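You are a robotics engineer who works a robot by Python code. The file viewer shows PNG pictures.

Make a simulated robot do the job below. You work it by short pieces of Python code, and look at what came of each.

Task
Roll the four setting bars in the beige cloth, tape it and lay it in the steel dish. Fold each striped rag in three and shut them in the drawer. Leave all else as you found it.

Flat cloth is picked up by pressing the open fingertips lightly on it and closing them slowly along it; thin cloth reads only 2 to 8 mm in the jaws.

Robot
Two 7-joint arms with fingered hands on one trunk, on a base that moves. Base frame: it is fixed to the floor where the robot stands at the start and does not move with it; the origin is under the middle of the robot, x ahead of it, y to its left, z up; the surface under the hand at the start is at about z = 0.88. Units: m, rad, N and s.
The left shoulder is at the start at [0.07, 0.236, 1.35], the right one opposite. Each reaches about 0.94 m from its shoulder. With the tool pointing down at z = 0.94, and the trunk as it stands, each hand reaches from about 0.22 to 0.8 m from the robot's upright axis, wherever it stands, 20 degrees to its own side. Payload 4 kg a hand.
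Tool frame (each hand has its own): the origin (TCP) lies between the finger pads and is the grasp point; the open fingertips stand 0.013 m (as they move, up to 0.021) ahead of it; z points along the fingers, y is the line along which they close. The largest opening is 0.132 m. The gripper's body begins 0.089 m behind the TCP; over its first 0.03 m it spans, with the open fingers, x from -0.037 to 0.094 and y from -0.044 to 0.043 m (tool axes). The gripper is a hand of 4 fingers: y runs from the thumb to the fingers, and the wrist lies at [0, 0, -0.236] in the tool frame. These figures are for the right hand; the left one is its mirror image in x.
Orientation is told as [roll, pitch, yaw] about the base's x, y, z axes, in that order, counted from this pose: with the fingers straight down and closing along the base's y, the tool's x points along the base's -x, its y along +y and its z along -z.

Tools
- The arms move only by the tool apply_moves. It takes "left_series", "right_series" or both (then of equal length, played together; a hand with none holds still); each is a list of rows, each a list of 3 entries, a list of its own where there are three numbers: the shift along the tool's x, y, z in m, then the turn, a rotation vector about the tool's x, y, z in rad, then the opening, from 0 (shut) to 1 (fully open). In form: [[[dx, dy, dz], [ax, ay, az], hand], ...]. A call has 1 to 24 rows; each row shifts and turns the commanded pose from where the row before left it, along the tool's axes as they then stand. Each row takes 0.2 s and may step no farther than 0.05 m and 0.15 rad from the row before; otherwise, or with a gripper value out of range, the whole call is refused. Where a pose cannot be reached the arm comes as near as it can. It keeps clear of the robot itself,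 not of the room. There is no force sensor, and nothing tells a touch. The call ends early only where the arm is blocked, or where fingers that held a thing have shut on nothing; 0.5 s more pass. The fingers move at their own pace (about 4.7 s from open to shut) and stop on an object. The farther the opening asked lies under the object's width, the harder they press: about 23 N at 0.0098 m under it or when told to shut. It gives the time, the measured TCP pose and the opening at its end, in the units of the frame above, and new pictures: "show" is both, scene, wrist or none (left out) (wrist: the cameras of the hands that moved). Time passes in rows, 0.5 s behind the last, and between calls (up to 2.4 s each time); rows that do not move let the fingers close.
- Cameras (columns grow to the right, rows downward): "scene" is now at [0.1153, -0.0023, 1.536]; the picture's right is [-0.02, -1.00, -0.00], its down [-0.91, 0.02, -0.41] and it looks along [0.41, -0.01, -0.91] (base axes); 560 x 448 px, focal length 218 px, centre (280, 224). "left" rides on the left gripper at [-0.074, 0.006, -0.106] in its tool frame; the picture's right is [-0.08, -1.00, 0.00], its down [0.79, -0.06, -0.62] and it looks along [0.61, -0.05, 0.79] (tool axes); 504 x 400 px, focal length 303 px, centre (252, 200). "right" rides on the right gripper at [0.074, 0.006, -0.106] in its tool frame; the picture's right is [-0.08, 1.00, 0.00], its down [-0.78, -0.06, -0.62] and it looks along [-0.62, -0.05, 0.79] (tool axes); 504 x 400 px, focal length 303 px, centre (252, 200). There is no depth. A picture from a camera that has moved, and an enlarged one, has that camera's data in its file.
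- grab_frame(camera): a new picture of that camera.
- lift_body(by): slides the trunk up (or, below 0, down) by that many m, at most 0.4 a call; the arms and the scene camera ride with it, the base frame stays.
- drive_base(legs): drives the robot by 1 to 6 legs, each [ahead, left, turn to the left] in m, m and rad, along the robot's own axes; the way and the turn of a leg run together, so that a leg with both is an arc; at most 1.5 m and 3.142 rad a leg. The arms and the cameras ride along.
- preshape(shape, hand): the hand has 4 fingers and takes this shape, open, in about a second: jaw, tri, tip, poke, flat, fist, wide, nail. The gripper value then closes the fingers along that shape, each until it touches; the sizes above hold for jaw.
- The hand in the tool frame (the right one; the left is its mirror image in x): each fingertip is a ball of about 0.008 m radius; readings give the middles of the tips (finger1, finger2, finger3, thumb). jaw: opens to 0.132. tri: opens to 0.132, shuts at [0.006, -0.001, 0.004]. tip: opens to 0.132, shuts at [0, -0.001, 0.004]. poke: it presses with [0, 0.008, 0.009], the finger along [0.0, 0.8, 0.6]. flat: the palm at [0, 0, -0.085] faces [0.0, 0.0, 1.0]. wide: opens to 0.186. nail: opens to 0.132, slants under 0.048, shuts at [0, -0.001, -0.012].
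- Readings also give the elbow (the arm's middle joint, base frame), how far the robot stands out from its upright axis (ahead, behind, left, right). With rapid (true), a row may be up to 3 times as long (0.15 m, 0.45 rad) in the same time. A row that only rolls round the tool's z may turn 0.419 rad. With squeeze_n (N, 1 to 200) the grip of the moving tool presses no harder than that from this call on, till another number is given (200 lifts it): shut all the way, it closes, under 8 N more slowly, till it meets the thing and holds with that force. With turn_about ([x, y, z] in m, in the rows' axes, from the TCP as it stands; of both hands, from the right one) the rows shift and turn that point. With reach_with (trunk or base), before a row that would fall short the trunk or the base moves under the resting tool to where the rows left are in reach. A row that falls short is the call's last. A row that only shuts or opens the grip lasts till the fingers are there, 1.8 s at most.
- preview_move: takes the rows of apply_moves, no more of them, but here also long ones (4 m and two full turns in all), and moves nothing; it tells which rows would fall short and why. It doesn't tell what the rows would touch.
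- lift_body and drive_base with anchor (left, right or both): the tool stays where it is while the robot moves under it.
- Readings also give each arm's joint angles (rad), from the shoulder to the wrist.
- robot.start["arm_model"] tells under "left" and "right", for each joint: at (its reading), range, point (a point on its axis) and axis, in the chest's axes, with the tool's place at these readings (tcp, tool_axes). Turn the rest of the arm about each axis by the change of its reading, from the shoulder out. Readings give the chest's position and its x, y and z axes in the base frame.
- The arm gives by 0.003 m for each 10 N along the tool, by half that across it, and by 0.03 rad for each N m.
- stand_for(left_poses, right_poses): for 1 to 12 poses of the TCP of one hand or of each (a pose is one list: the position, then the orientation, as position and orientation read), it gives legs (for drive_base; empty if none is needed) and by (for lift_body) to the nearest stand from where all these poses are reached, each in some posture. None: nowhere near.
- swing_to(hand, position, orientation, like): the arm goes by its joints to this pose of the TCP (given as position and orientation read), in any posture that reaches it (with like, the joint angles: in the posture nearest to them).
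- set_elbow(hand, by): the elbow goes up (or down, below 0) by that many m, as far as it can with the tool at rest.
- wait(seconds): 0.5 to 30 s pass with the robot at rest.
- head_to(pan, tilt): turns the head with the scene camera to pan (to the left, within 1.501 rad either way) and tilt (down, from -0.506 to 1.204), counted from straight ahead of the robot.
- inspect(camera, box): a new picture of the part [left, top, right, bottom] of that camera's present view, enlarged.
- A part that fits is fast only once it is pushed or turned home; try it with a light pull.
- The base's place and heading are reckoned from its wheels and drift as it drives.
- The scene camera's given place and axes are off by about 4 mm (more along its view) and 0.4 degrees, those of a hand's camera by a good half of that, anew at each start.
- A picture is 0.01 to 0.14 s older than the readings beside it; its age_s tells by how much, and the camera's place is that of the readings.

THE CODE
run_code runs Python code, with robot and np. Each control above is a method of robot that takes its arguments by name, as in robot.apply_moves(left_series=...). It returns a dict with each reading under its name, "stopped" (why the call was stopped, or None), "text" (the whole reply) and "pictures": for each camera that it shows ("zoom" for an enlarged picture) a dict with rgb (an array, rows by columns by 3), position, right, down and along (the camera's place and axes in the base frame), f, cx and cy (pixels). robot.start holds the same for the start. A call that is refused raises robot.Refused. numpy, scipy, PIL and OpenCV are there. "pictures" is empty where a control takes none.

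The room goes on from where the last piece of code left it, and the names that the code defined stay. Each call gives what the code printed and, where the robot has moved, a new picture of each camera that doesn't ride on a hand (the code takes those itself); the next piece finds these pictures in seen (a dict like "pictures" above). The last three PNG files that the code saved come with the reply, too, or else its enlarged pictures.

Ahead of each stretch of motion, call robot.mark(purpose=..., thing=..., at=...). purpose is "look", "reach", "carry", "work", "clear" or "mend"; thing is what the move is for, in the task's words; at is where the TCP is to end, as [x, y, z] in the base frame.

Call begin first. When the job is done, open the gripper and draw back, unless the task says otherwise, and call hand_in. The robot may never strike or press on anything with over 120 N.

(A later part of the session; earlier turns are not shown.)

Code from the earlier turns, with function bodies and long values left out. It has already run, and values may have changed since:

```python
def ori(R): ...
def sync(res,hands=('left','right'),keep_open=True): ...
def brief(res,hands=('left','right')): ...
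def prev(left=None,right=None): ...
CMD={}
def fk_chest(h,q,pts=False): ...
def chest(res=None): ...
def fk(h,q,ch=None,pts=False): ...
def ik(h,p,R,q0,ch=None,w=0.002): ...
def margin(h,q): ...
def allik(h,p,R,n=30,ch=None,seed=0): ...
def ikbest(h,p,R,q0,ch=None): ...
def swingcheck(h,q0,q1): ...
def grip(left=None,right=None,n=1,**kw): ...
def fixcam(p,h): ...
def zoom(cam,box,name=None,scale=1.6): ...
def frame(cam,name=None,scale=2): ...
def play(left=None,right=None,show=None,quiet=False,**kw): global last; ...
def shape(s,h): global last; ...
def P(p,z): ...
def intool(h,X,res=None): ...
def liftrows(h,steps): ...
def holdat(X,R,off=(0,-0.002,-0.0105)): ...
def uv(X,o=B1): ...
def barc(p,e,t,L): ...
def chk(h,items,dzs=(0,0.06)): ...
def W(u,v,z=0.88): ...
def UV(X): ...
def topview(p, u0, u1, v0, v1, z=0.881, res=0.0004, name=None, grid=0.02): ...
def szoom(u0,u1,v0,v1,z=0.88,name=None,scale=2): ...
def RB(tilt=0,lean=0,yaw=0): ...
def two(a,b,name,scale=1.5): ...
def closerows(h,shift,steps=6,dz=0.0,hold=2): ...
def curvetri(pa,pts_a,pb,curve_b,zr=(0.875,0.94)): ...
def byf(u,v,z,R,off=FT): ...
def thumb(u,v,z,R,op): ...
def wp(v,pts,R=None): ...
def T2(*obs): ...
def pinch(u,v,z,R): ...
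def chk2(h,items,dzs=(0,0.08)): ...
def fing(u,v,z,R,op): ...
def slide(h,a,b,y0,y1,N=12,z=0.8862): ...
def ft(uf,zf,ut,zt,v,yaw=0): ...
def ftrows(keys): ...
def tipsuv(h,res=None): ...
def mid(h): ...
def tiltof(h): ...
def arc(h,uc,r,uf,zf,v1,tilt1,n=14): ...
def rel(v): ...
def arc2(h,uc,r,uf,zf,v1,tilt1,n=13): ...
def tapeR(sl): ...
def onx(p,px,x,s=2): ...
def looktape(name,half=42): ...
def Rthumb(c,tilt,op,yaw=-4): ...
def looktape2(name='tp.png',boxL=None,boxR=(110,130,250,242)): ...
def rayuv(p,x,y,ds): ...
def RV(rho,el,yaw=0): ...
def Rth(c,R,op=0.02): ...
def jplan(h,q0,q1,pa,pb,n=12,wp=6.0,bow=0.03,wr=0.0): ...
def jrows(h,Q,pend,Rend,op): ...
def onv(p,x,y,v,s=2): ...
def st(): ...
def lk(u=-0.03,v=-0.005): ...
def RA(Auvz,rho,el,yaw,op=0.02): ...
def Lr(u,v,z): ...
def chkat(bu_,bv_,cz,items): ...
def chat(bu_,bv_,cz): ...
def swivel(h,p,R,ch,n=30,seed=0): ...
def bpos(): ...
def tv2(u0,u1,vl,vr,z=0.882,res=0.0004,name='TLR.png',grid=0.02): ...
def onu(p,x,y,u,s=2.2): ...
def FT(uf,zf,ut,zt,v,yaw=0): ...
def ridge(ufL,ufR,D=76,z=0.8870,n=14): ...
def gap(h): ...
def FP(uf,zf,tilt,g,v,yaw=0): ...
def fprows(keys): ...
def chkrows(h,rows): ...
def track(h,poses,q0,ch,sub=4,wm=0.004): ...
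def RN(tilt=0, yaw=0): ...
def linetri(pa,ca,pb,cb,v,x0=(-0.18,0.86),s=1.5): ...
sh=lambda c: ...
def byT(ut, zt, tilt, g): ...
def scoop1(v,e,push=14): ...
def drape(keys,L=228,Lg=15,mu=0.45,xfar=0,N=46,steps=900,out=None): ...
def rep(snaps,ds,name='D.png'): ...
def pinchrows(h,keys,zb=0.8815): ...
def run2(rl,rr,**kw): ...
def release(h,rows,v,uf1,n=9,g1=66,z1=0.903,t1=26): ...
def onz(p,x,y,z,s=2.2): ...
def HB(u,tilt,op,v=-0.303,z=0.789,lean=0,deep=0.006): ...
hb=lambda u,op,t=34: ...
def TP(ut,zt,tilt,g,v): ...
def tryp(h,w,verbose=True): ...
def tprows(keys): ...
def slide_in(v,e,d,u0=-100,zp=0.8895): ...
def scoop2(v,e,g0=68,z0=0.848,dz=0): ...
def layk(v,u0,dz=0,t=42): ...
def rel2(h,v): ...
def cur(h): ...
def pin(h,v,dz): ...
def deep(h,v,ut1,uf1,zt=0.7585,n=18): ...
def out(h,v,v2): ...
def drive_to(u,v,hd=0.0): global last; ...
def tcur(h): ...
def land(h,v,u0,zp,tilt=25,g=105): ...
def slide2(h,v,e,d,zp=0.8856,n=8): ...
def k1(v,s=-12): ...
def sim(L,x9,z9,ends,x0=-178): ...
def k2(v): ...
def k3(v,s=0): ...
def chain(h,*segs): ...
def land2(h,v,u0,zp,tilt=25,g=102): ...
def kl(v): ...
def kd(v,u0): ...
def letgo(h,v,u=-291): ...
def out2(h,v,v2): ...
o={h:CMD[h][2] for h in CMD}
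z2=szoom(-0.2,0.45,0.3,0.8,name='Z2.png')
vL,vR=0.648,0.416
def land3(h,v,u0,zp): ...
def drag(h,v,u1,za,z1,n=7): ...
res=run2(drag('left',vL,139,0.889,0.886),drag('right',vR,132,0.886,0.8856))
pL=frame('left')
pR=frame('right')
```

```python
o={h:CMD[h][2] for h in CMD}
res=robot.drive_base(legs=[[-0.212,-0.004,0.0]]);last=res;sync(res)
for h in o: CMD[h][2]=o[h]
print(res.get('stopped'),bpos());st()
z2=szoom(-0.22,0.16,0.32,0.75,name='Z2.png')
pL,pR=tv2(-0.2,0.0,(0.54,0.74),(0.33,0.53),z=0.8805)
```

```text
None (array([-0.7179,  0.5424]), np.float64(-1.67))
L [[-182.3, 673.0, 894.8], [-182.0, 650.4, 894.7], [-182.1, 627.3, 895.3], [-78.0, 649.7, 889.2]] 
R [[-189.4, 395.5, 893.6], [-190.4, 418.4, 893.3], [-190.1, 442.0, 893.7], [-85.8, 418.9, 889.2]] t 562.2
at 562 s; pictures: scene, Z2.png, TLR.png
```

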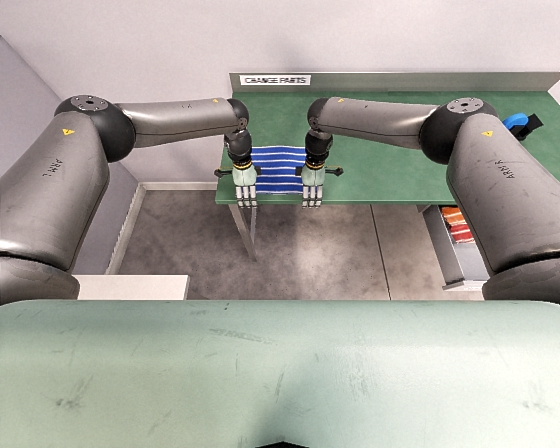

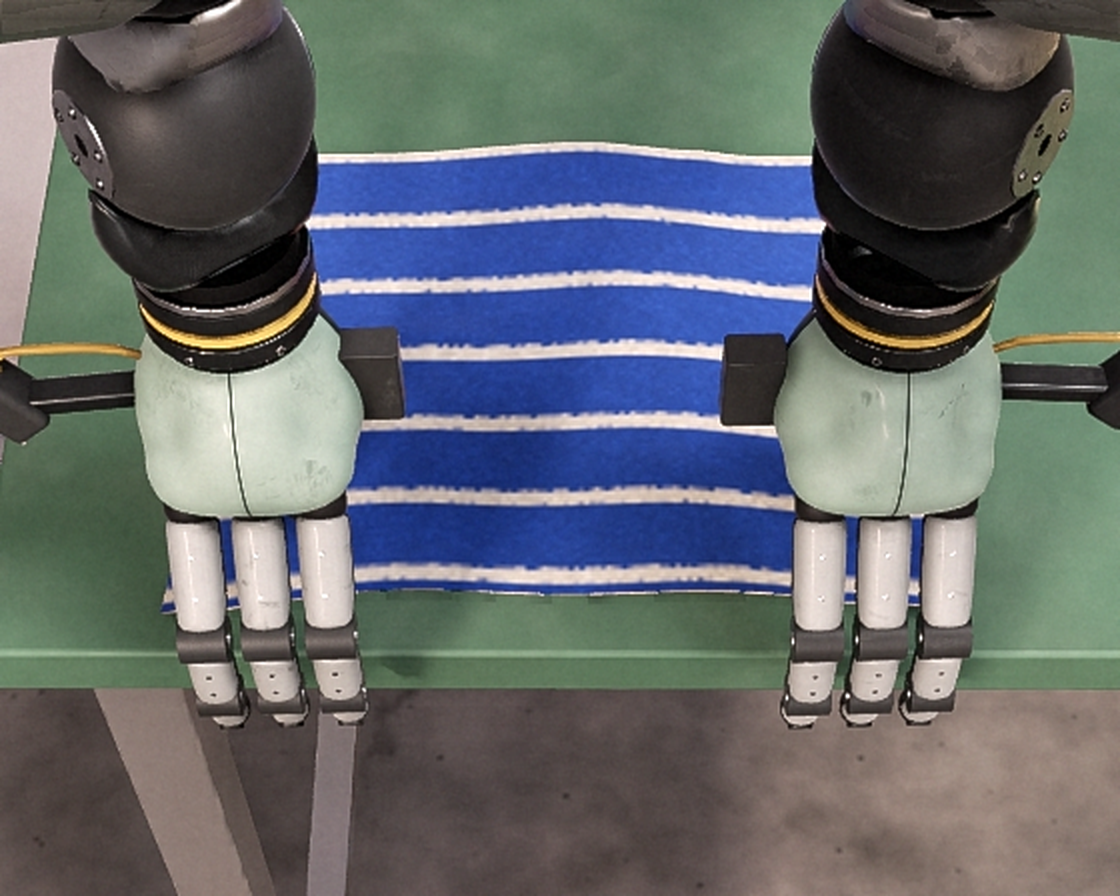

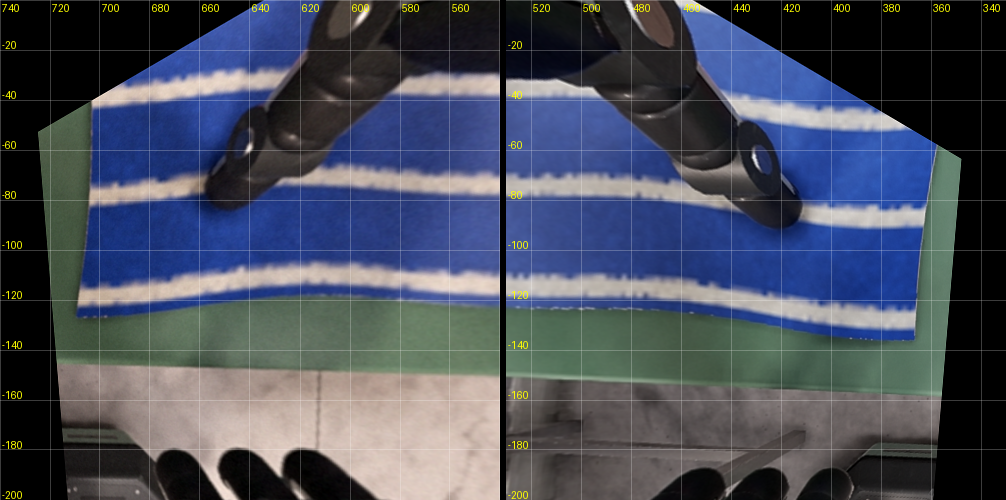

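```python
eL,eR=-147.5,-155
vL,vR=0.650,0.419
robot.mark(purpose='work',thing='blue striped rag',at=W(-0.143,0.535,0.87).tolist())
rl=slide2('left',vL,eL,58,zp=0.8865,n=9);rr=slide2('right',vR,eR,57,zp=0.8865,n=9)
res=run2(rl,rr);st();print(cur('left'),cur('right'))
pL=frame('left');pR=frame('right');two(pL,pR,'LR.png')
z2=szoom(-0.235,0.125,0.32,0.75,name='Z2.png')
```

```text
L [[-160.2, 673.0, 847.4], [-160.0, 649.6, 848.5], [-160.4, 626.6, 847.5], [-119.9, 649.8, 902.9]] 
R [[-166.8, 396.9, 848.1], [-167.2, 419.1, 847.6], [-166.5, 443.1, 847.3], [-127.2, 419.5, 902.7]] t 566.4
(np.float64(-160.5), np.float64(0.848), np.float64(-119.4), np.float64(0.9022), np.float64(0.65)) (np.float64(-168.0), np.float64(0.848), np.float64(-126.9), np.float64(0.9022), np.float64(0.419))
at 566 s; pictures: scene, LR.png, Z2.png
```

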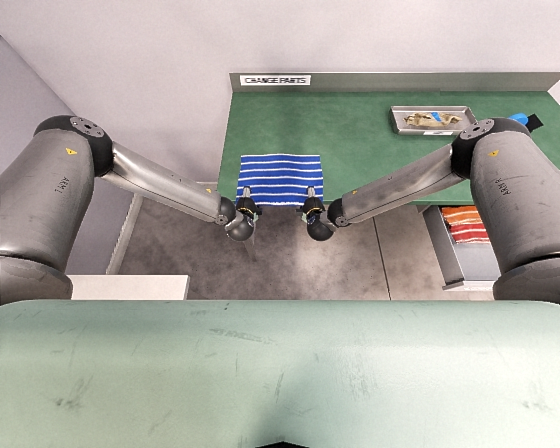

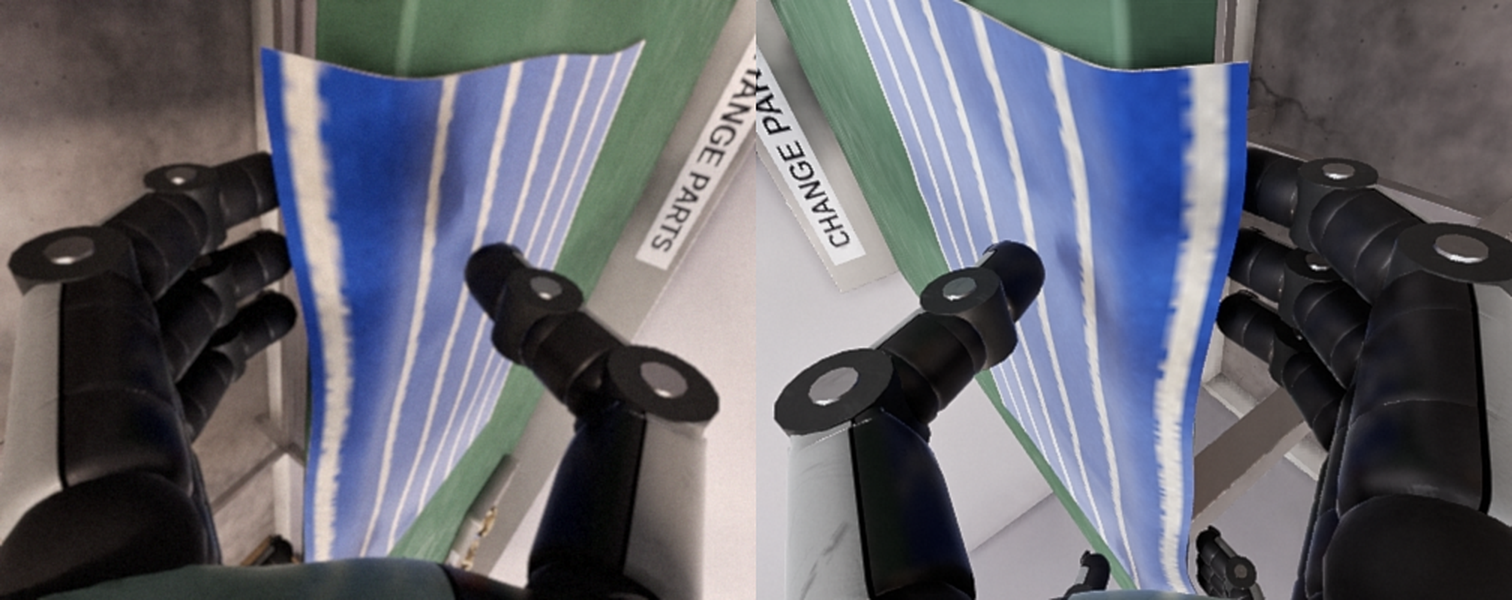

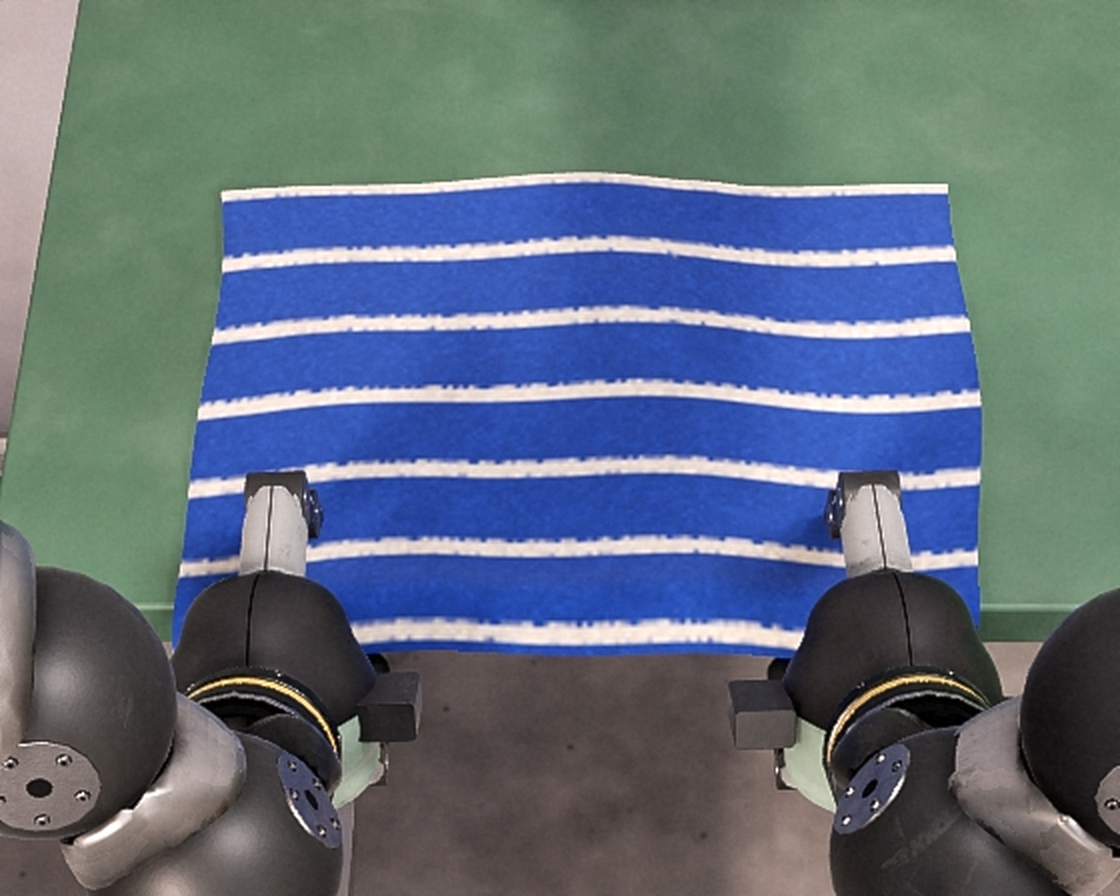

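```python
robot.mark(purpose='reach',thing='blue striped rag',at=W(-0.161,0.535,0.886).tolist())
res=run2(scoop2(vL,eL),scoop2(vR,eR),squeeze_n=13);print(gap('left'),gap('right'))
pL=frame('left');pR=frame('right');two(pL,pR,'LR0.png')
if min(gap('left'),gap('right'))>=15:
    robot.mark(purpose='work',thing='blue striped rag',at=W(-0.161,0.535,1.037).tolist())
    vL2,vR2=vL-0.004,vR+0.004
    res=run2(pinchrows('left',k1(vL2,8)),pinchrows('right',k1(vR2,0.5)));st();print(gap('left'),gap('right'))
    pL=frame('left');pR=frame('right');two(pL,pR,'LR.png')
z2=szoom(-0.235,0.125,0.32,0.75,name='Z2.png')
```

```text
15.8 15.1
L [[-152.9, 668.4, 1041.4], [-165.1, 645.5, 1031.0], [-153.2, 623.7, 1040.1], [-151.6, 646.2, 1040.9]] 
R [[-159.0, 401.5, 1042.1], [-170.8, 424.4, 1033.2], [-160.3, 447.3, 1041.3], [-157.8, 424.5, 1040.7]] t 574.4
16.7 15.0
at 575 s; pictures: scene, LR0.png, LR.png, Z2.png
```

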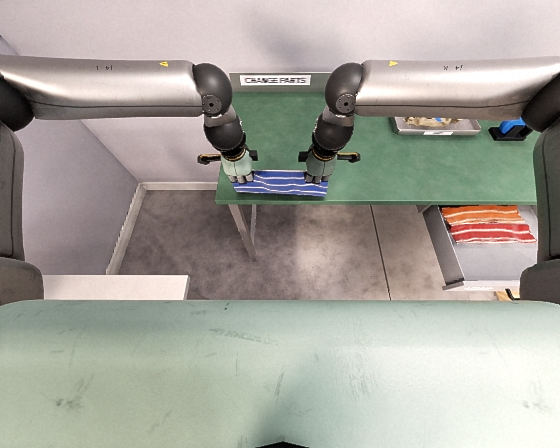

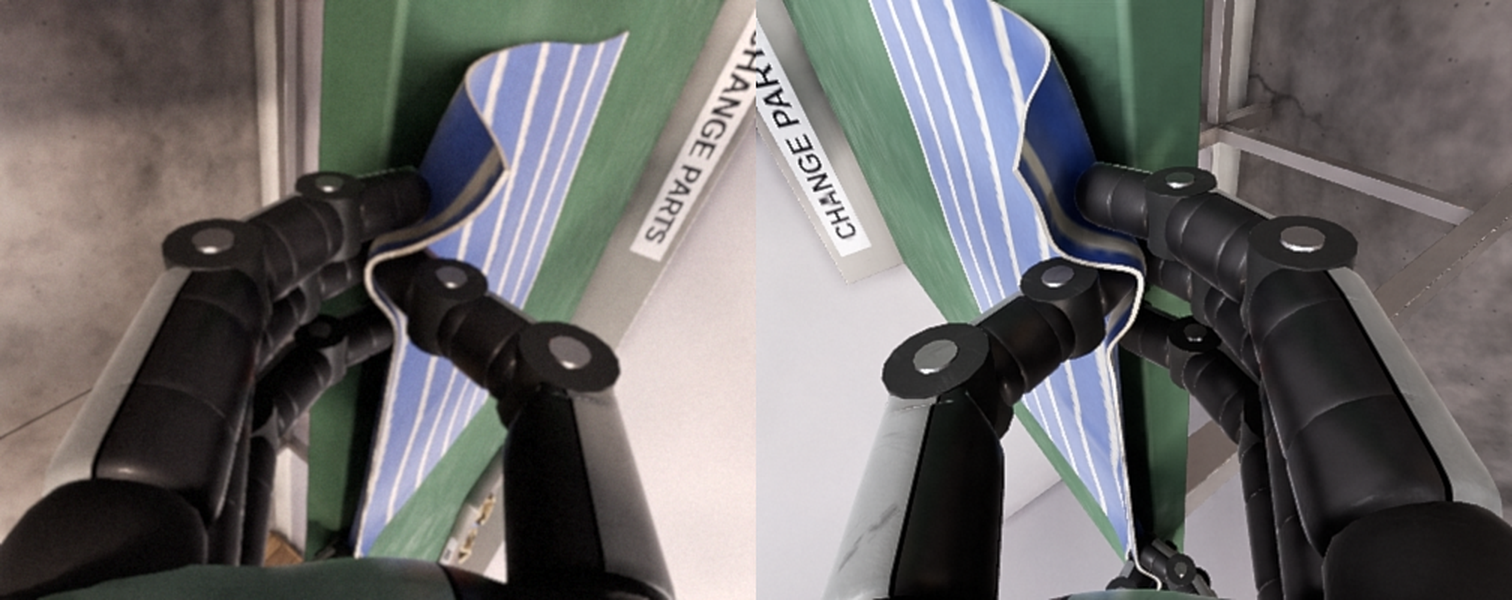

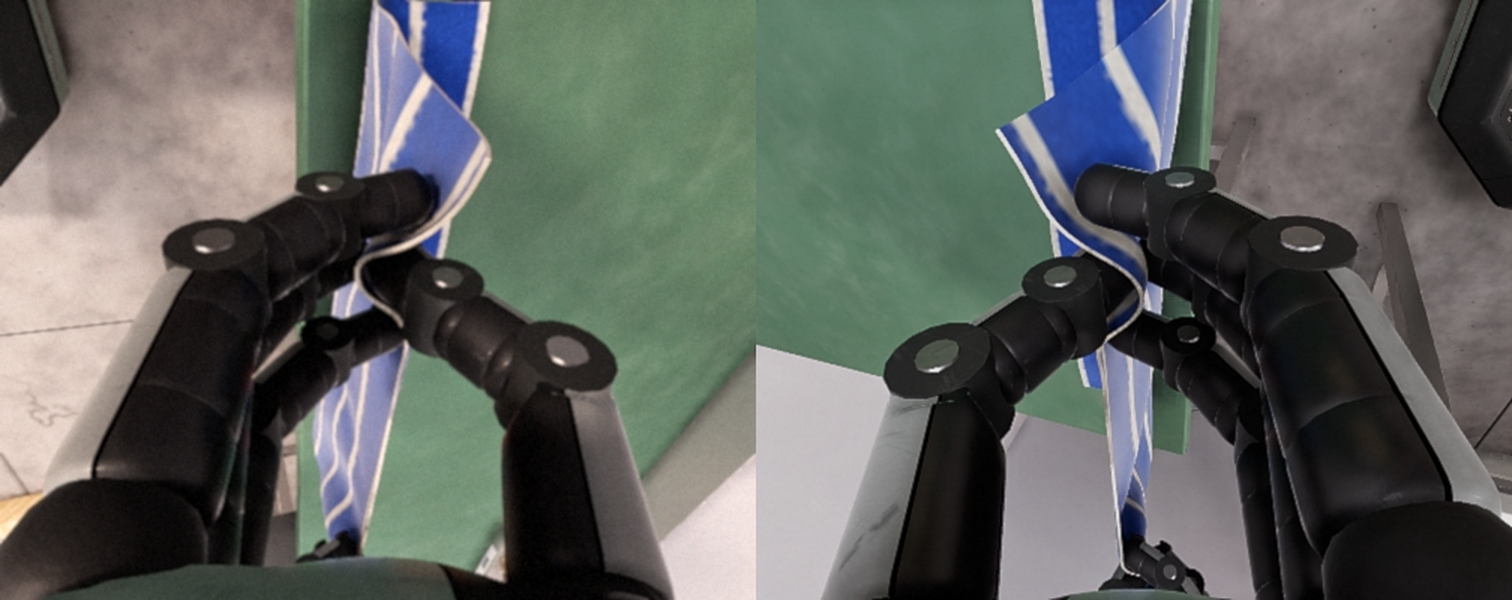

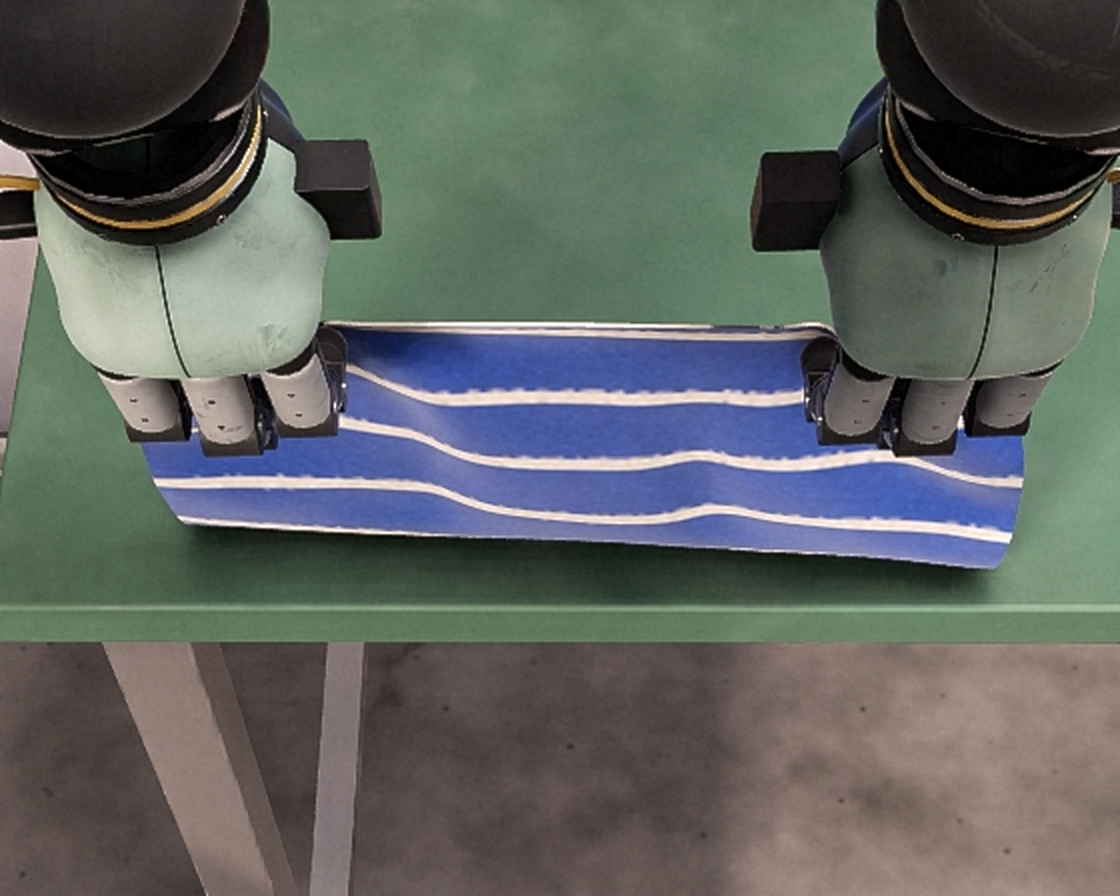

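```python
for x,y in [(490,2),(481,60),(472,118),(445,250),(422,20),(372,3)]: print('L',(x,y),onz(pL,x,y,0.881,1.5))
for x,y in [(1033,2),(1039,55),(1044,100),(1052,240),(1056,265),(1086,386),(1104,20)]: print('R',(x,y),onz(pR,x-756,y,0.881,1.5))
for x,y in [(187,526),(300,531),(560,541),(880,560),(995,569)]: print((x,y),onz(z2,x,y,0.895,2),onz(z2,x,y,0.91,2))
a=zoom('left',[170,0,370,160],None);b=zoom('right',[130,0,330,160],None);two(a,b,'LR.png',1.4)
```

```text
L (490, 2) [-44.4 703.3 881. ]
L (481, 60) [-42.9 674.4 881. ]
L (472, 118) [-41.1 641.1 881. ]
L (445, 250) [-41.7 542.3 881. ]
L (422, 20) [-83.7 693.2 881. ]
L (372, 3) [-112.6  699.5  881. ]
R (1033, 2) [-58.6 370.3 881. ]
R (1039, 55) [-56.3 395.9 881. ]
R (1044, 100) [-54.1 420.6 881. ]
R (1052, 240) [-38.5 521.2 881. ]
R (1056, 265) [-37.2 544.2 881. ]
R (1086, 386) [-41.2 686.2 881. ]
R (1104, 20) [-98.6 380.2 881. ]
(187, 526) [-119.1  685.4  895. ] [-129.8  682.1  910. ]
(300, 531) [-122.9  639.4  895. ] [-133.5  637.2  910. ]
(560, 541) [-131.   534.1  895. ] [-141.5  534.2  910. ]
(880, 560) [-144.2  405.6  895. ] [-154.3  408.6  910. ]
(995, 569) [-149.9  359.9  895. ] [-159.9  363.8  910. ]
at 575 s; pictures: LR.png
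```

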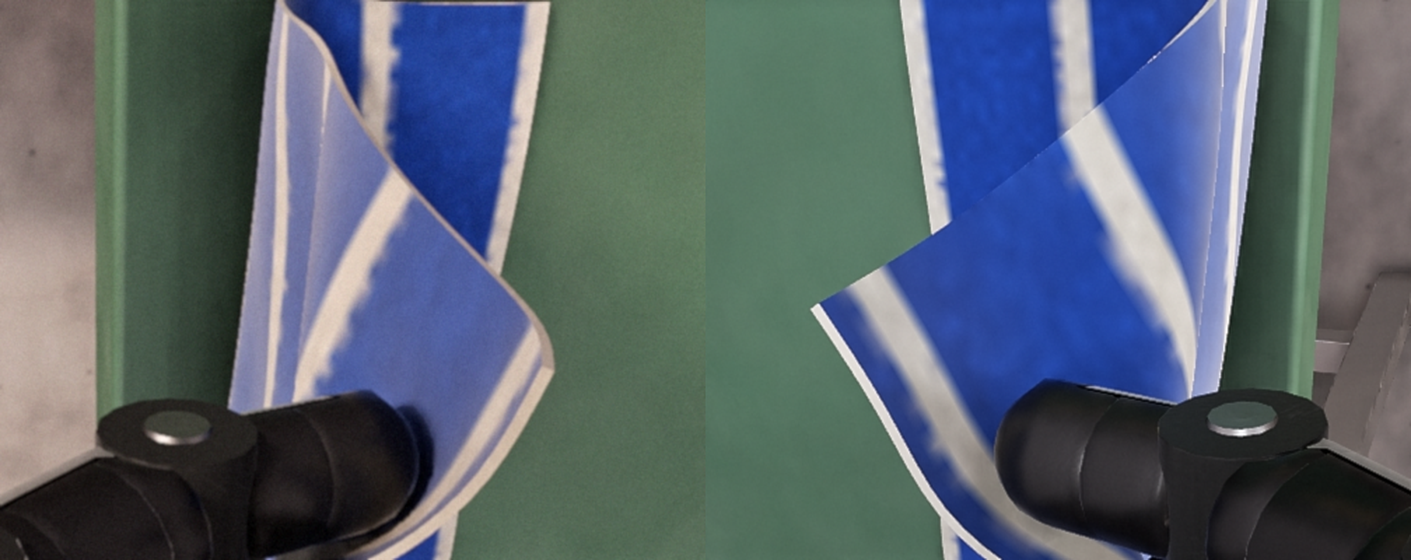

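```python
def k2b(v,xf,x9): return [(4,xf-50,128,14,v),(9,xf+x9,80,12,v)]
robot.mark(purpose='work',thing='blue striped rag',at=W(-0.056,0.535,0.962).tolist())
res=run2(pinchrows('left',k2b(vL2,-42,-10)),pinchrows('right',k2b(vR2,-54,-6)));st();print(gap('left'),gap('right'))
pL=frame('left');pR=frame('right');two(pL,pR,'LR.png')
z2=szoom(-0.235,0.125,0.32,0.75,name='Z2.png')
```

```text
L [[-45.4, 668.6, 966.6], [-58.7, 645.7, 957.4], [-45.9, 623.9, 965.2], [-44.3, 646.4, 965.9]] 
R [[-53.1, 400.7, 965.8], [-65.7, 423.5, 958.1], [-54.5, 446.5, 965.0], [-52.0, 423.7, 964.2]] t 577.3
16.7 15.0
at 577 s; pictures: scene, LR.png, Z2.png
```

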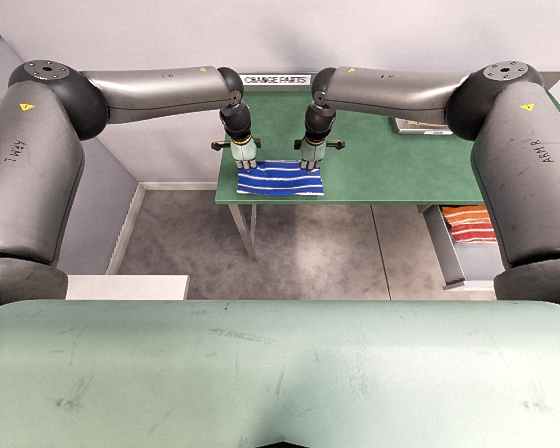

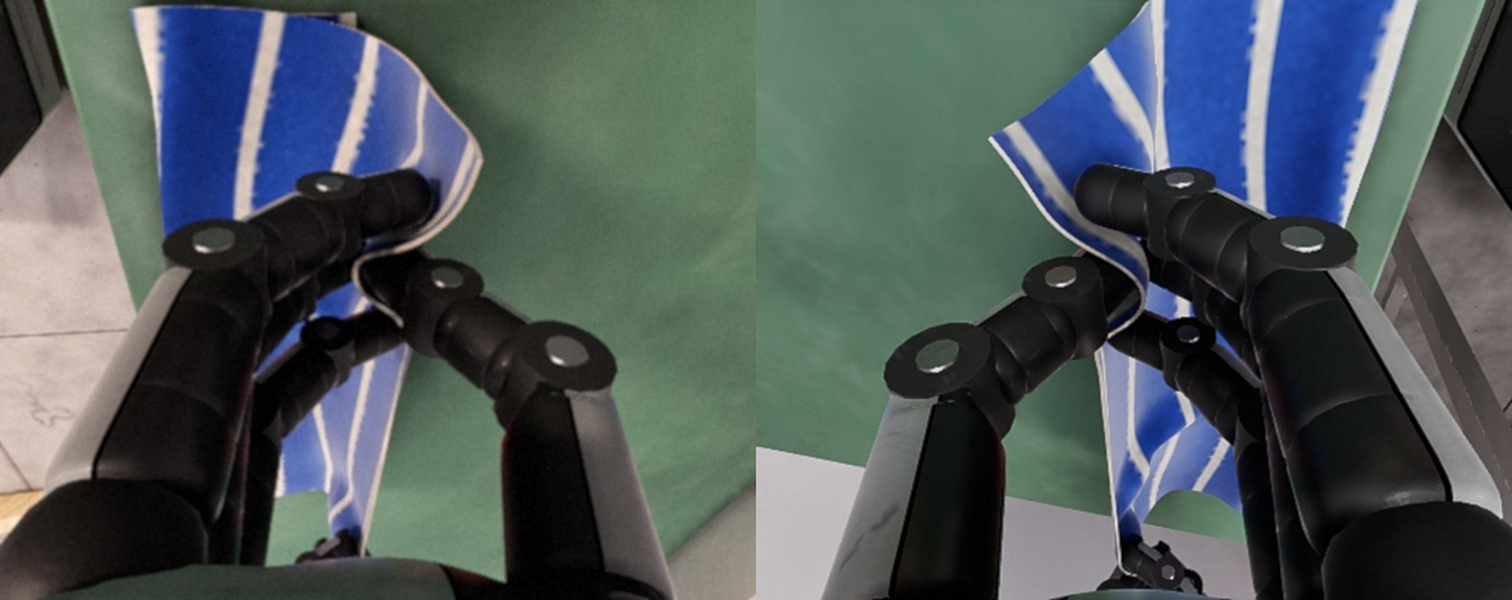

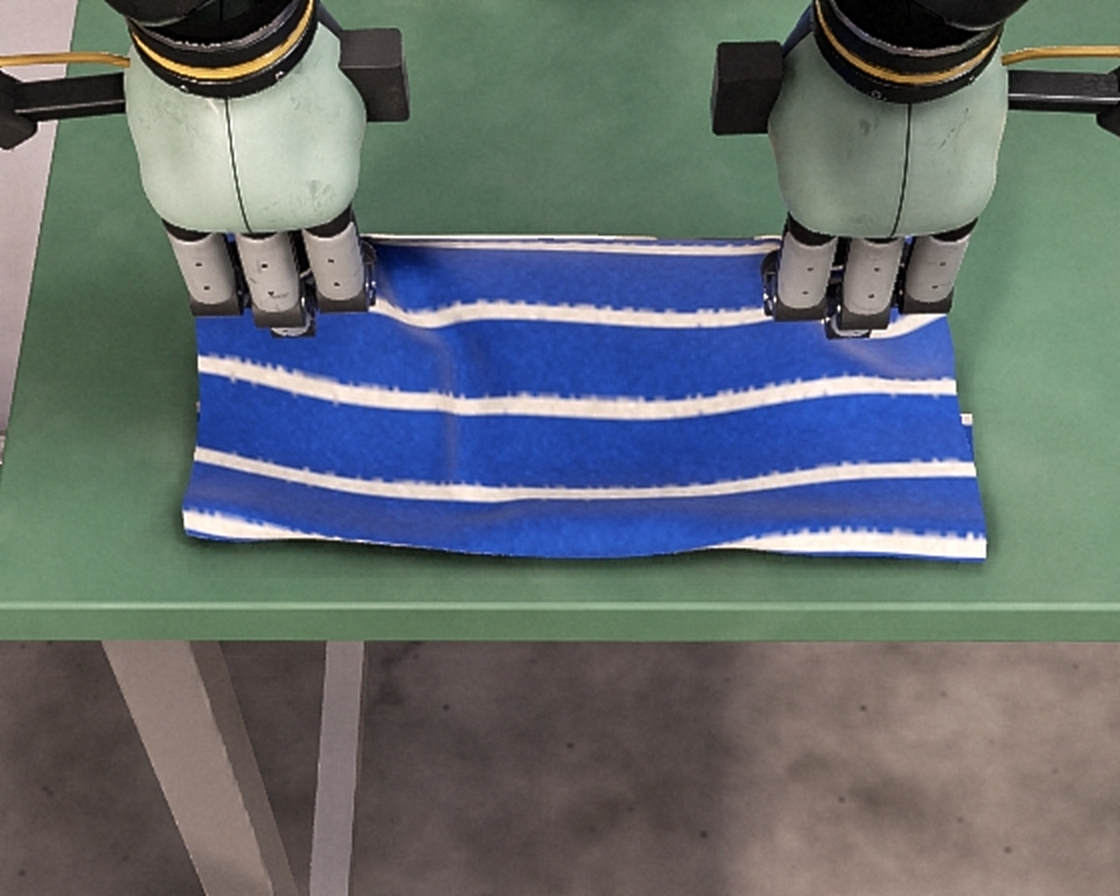

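```python
for x,y in [(187,536),(300,540),(560,558),(880,558),(985,559)]: print((x,y),onz(z2,x,y,0.886,2))
for x,y in [(200,455),(300,475),(560,494),(880,470),(970,469)]: print('s4',(x,y),onz(z2,x,y,0.885,2))
for x,y in [(200,362),(300,382),(560,403),(880,384),(955,387)]: print('s5',(x,y),onz(z2,x,y,0.890,2))
print('L far corner',onz(pL,356,13,0.881,1.5),'fold',onz(pL,133,8,0.888,1.5),onz(pL,163,215,0.888,1.5))
print('R fold',onz(pR,1415-756,5,0.888,1.5),onz(pR,1345-756,222,0.888,1.5),onz(z2,972,414,0.881,2))
```

```text
(187, 536) [-118.5  686.6  886. ]
(300, 540) [-121.9  640.3  886. ]
(560, 558) [-133.9  534.3  886. ]
(880, 558) [-137.9  404.1  886. ]
(985, 559) [-139.7  361.5  886. ]
s4 (200, 455) [-76.9 683.8 885. ]
s4 (300, 475) [-88.5 641.5 885. ]
s4 (560, 494) [-101.4  533.5  885. ]
s4 (880, 470) [-93.3 399.7 885. ]
s4 (970, 469) [-93.9 362.1 885. ]
s5 (200, 362) [-31.6 685.4 890. ]
s5 (300, 382) [-43.7 642.4 890. ]
s5 (560, 403) [-58.2 532.3 890. ]
s5 (880, 384) [-52.3 396.3 890. ]
s5 (955, 387) [-54.8 364.7 890. ]
L far corner [-44.4 703.5 881. ] fold [-118.8  701.7  888. ] [-124.6  627.4  888. ]
R fold [-135.1  370.7  888. ] [-129.7  446.3  888. ] [-62.3 356.8 881. ]
at 577 s; pictures: none, as the robot has not moved
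```

```python
robot.mark(purpose='work',thing='blue striped rag',at=W(-0.135,0.535,0.915).tolist())
def k34(v,s,uf): return [(3,-95+s,64,20,v),(8,-113+s,31,30,v),(10,uf,27,30,v)]
rl=release('left',pinchrows('left',k34(vL2,18,-106)),vL2,-159,z1=0.903)
rr=release('right',pinchrows('right',k34(vR2,10,-116)),vR2,-169,z1=0.903)
res=run2(rl,rr);st()
pL=frame('left');pR=frame('right');two(pL,pR,'LR.png')
z2=szoom(-0.235,0.125,0.32,0.75,name='Z2.png')
```

```text
L [[-155.1, 669.1, 905.0], [-155.8, 645.0, 904.4], [-156.2, 623.2, 903.9], [-104.1, 645.5, 930.7]] 
R [[-165.2, 400.8, 903.6], [-164.8, 423.5, 904.4], [-165.8, 446.1, 904.4], [-113.1, 424.0, 931.1]] t 581.5
at 582 s; pictures: scene, LR.png, Z2.png
```

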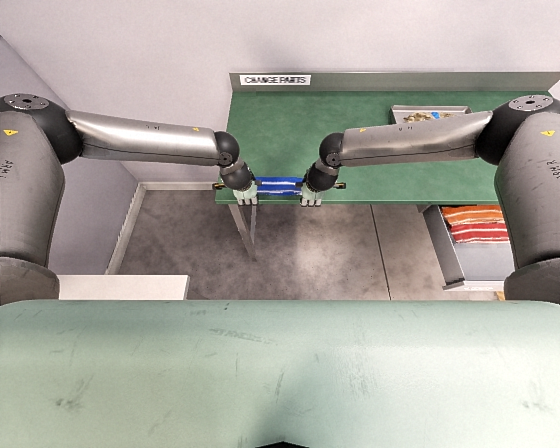

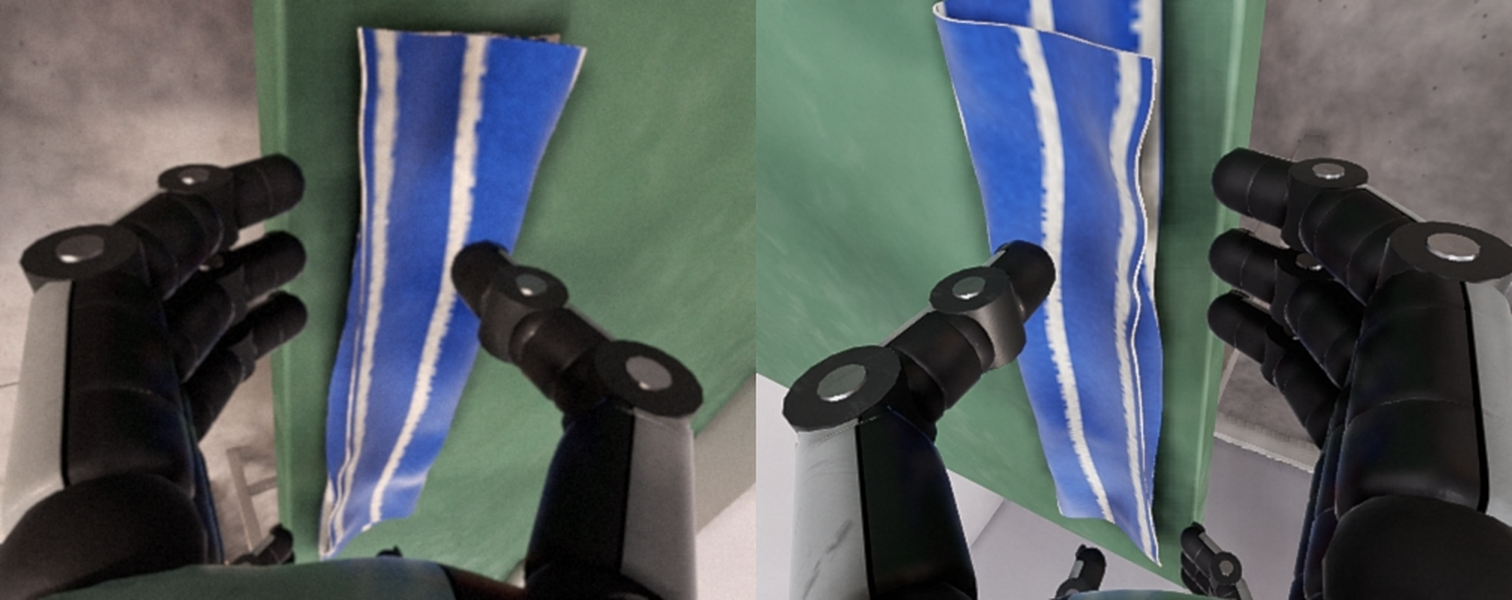

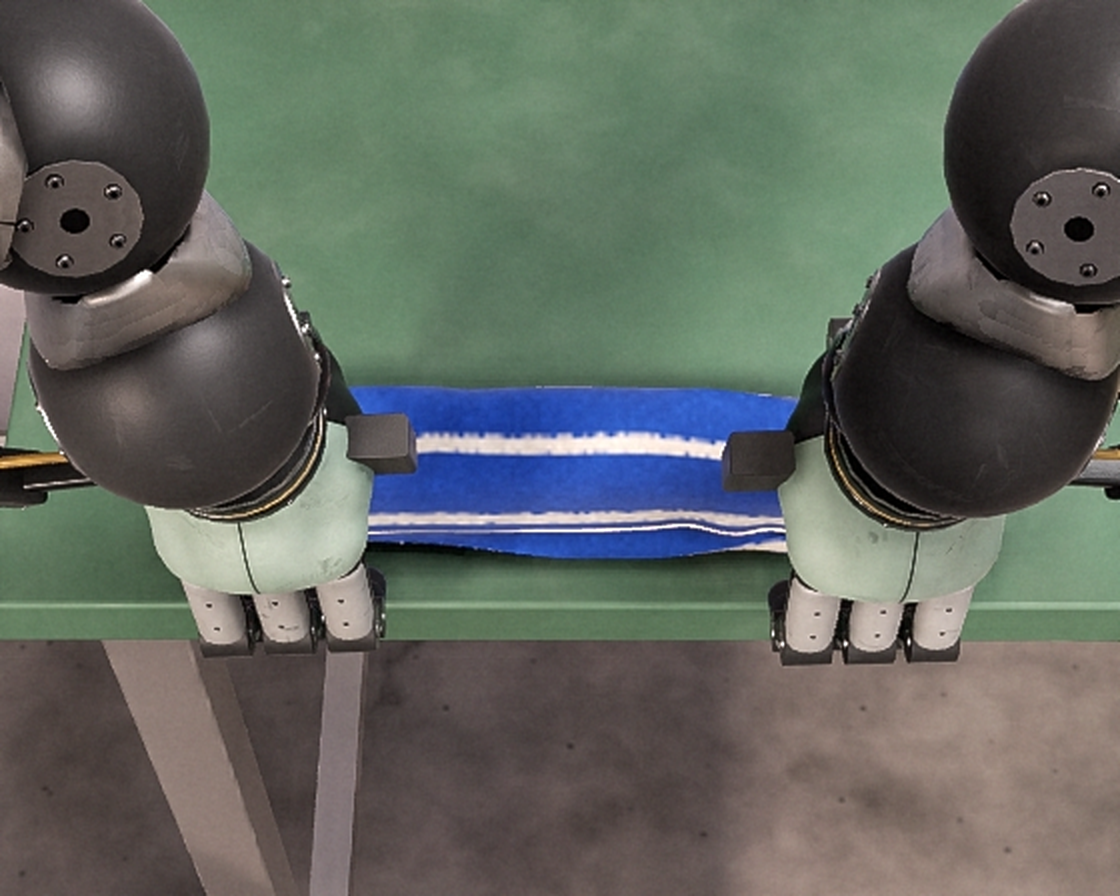

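```python
print('L near',[onz(pL,x,y,0.889,1.5) for x,y in [(359,30),(361,160),(358,230)]],'far',[onz(pL,x,y,0.889,1.5) for x,y in [(586,48),(538,170)]])
print('R near',[onz(pR,x-756,y,0.889,1.5) for x,y in [(1162,28),(1160,160),(1156,250)]],'hem',[onz(pR,x-756,y,0.893,1.5) for x,y in [(1155,60),(1140,160),(1147,220)]],'far',[onz(pR,x-756,y,0.889,1.5) for x,y in [(935,8),(981,200)]])
print([onz(z2,x,y,0.888,2) for x,y in [(560,387),(560,531),(560,558)]])
robot.mark(purpose='reach',thing='folded blue rag',at=W(-0.13,0.535,0.867).tolist())
vL,vR=0.650,0.421
rl=land2('left',vL,-79,0.8872);rr=land2('right',vR,-88,0.888)
res=run2(rl,rr);st()
pL=frame('left');pR=frame('right');two(pL,pR,'LR.png')
```

```text
L near [array([-127. ,  705.3,  889. ]), array([-124.3,  668.8,  889. ]), array([-124.,  643.,  889.])] far [array([-39.1, 700.7, 889. ]), array([-44.3, 656.6, 889. ])]
R near [array([-138.7,  367.4,  889. ]), array([-136.5,  402.7,  889. ]), array([-133.3,  436. ,  889. ])] hem [array([-138.1,  374.1,  893. ]), array([-131.6,  401.7,  893. ]), array([-132.6,  422.1,  893. ])] far [array([-60.9, 360.7, 889. ]), array([-54.9, 427.7, 889. ])]
[array([-48.4, 532.1, 888. ]), array([-122.4,  534. ,  888. ]), array([-135.7,  534.3,  888. ])]
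L [[-171.1, 673.2, 844.3], [-170.7, 650.6, 843.9], [-171.1, 627.6, 844.0], [-80.3, 650.0, 888.2]] 
R [[-179.7, 398.6, 844.3], [-179.6, 421.7, 845.2], [-179.3, 444.9, 845.4], [-87.6, 421.5, 889.8]] t 583.8
at 584 s; pictures: scene, LR.png
```

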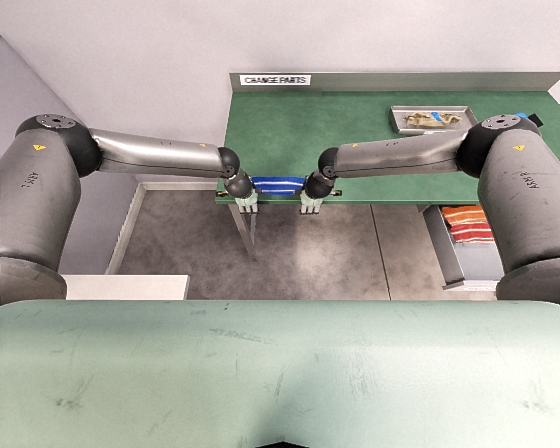

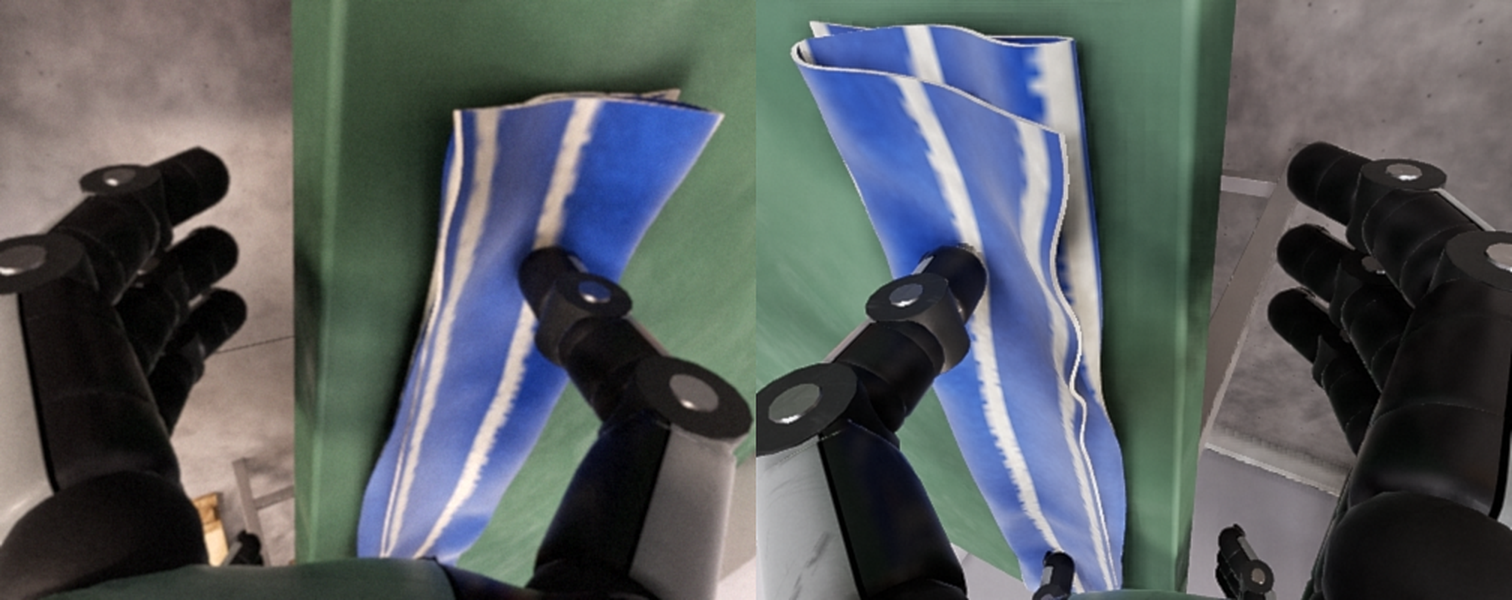

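```python
robot.mark(purpose='work',thing='folded blue rag',at=W(-0.143,0.535,0.87).tolist())
rl=slide2('left',vL,eL,53,zp=0.8866);rr=slide2('right',vR,eR,51,zp=0.888)
res=run2(rl,rr);st()
pL=frame('left');pR=frame('right');two(pL,pR,'LR.png')
z2=szoom(-0.235,0.125,0.32,0.75,name='Z2.png')
```

```text
L [[-160.2, 672.9, 848.0], [-160.0, 650.2, 848.4], [-159.5, 626.8, 847.7], [-120.8, 649.6, 900.9]] 
R [[-165.9, 398.8, 848.2], [-166.6, 421.3, 848.3], [-166.1, 445.5, 847.2], [-127.8, 421.7, 901.0]] t 587.1
at 587 s; pictures: scene, LR.png, Z2.png
```

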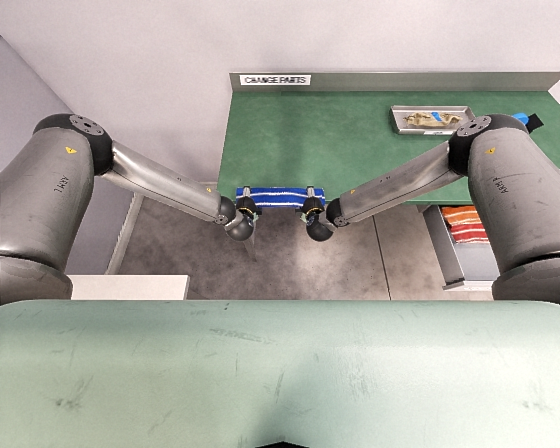

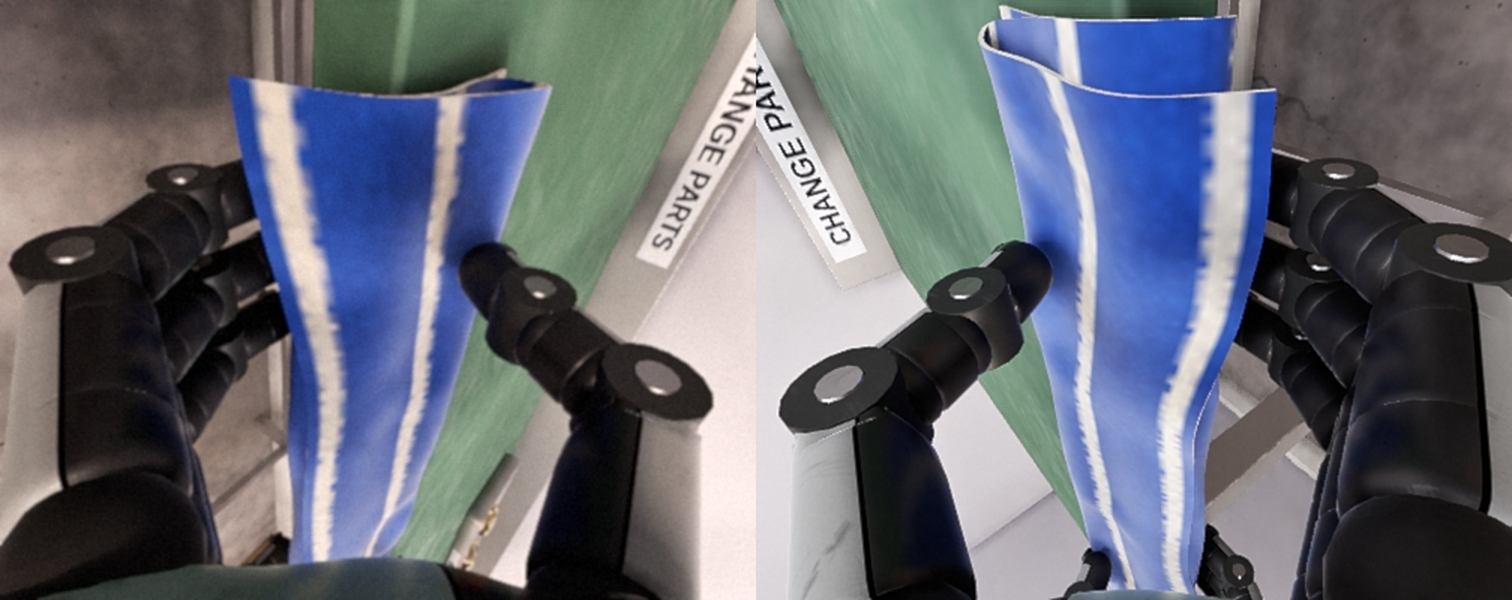

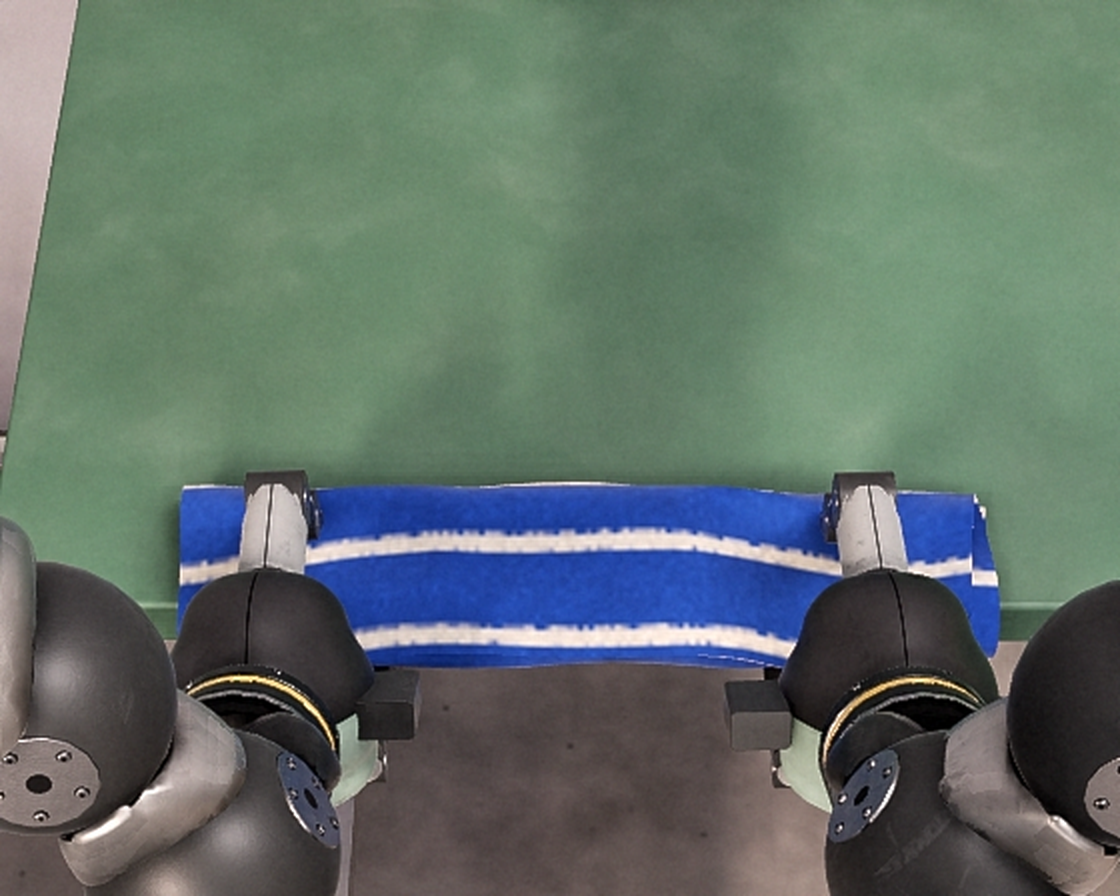

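```python
robot.mark(purpose='reach',thing='folded blue rag',at=W(-0.161,0.535,0.886).tolist())
res=run2(scoop2(vL,eL),scoop2(vR,eR),squeeze_n=13);st();print(gap('left'),gap('right'))
pL=frame('left');pR=frame('right');two(pL,pR,'LR.png')
z2=szoom(-0.235,0.125,0.32,0.75,name='Z2.png')
z3=zoom('scene',[400,180,540,300],'Z3.png',2)
```

```text
L [[-159.2, 672.1, 886.5], [-162.2, 649.3, 878.3], [-159.8, 626.4, 885.0], [-154.9, 650.3, 895.1]] 
R [[-167.3, 399.4, 886.3], [-170.9, 421.7, 878.0], [-166.5, 445.1, 885.3], [-162.9, 422.2, 894.2]] t 591.8
18.3 18.1
at 592 s; pictures: scene, LR.png, Z2.png, Z3.png
```

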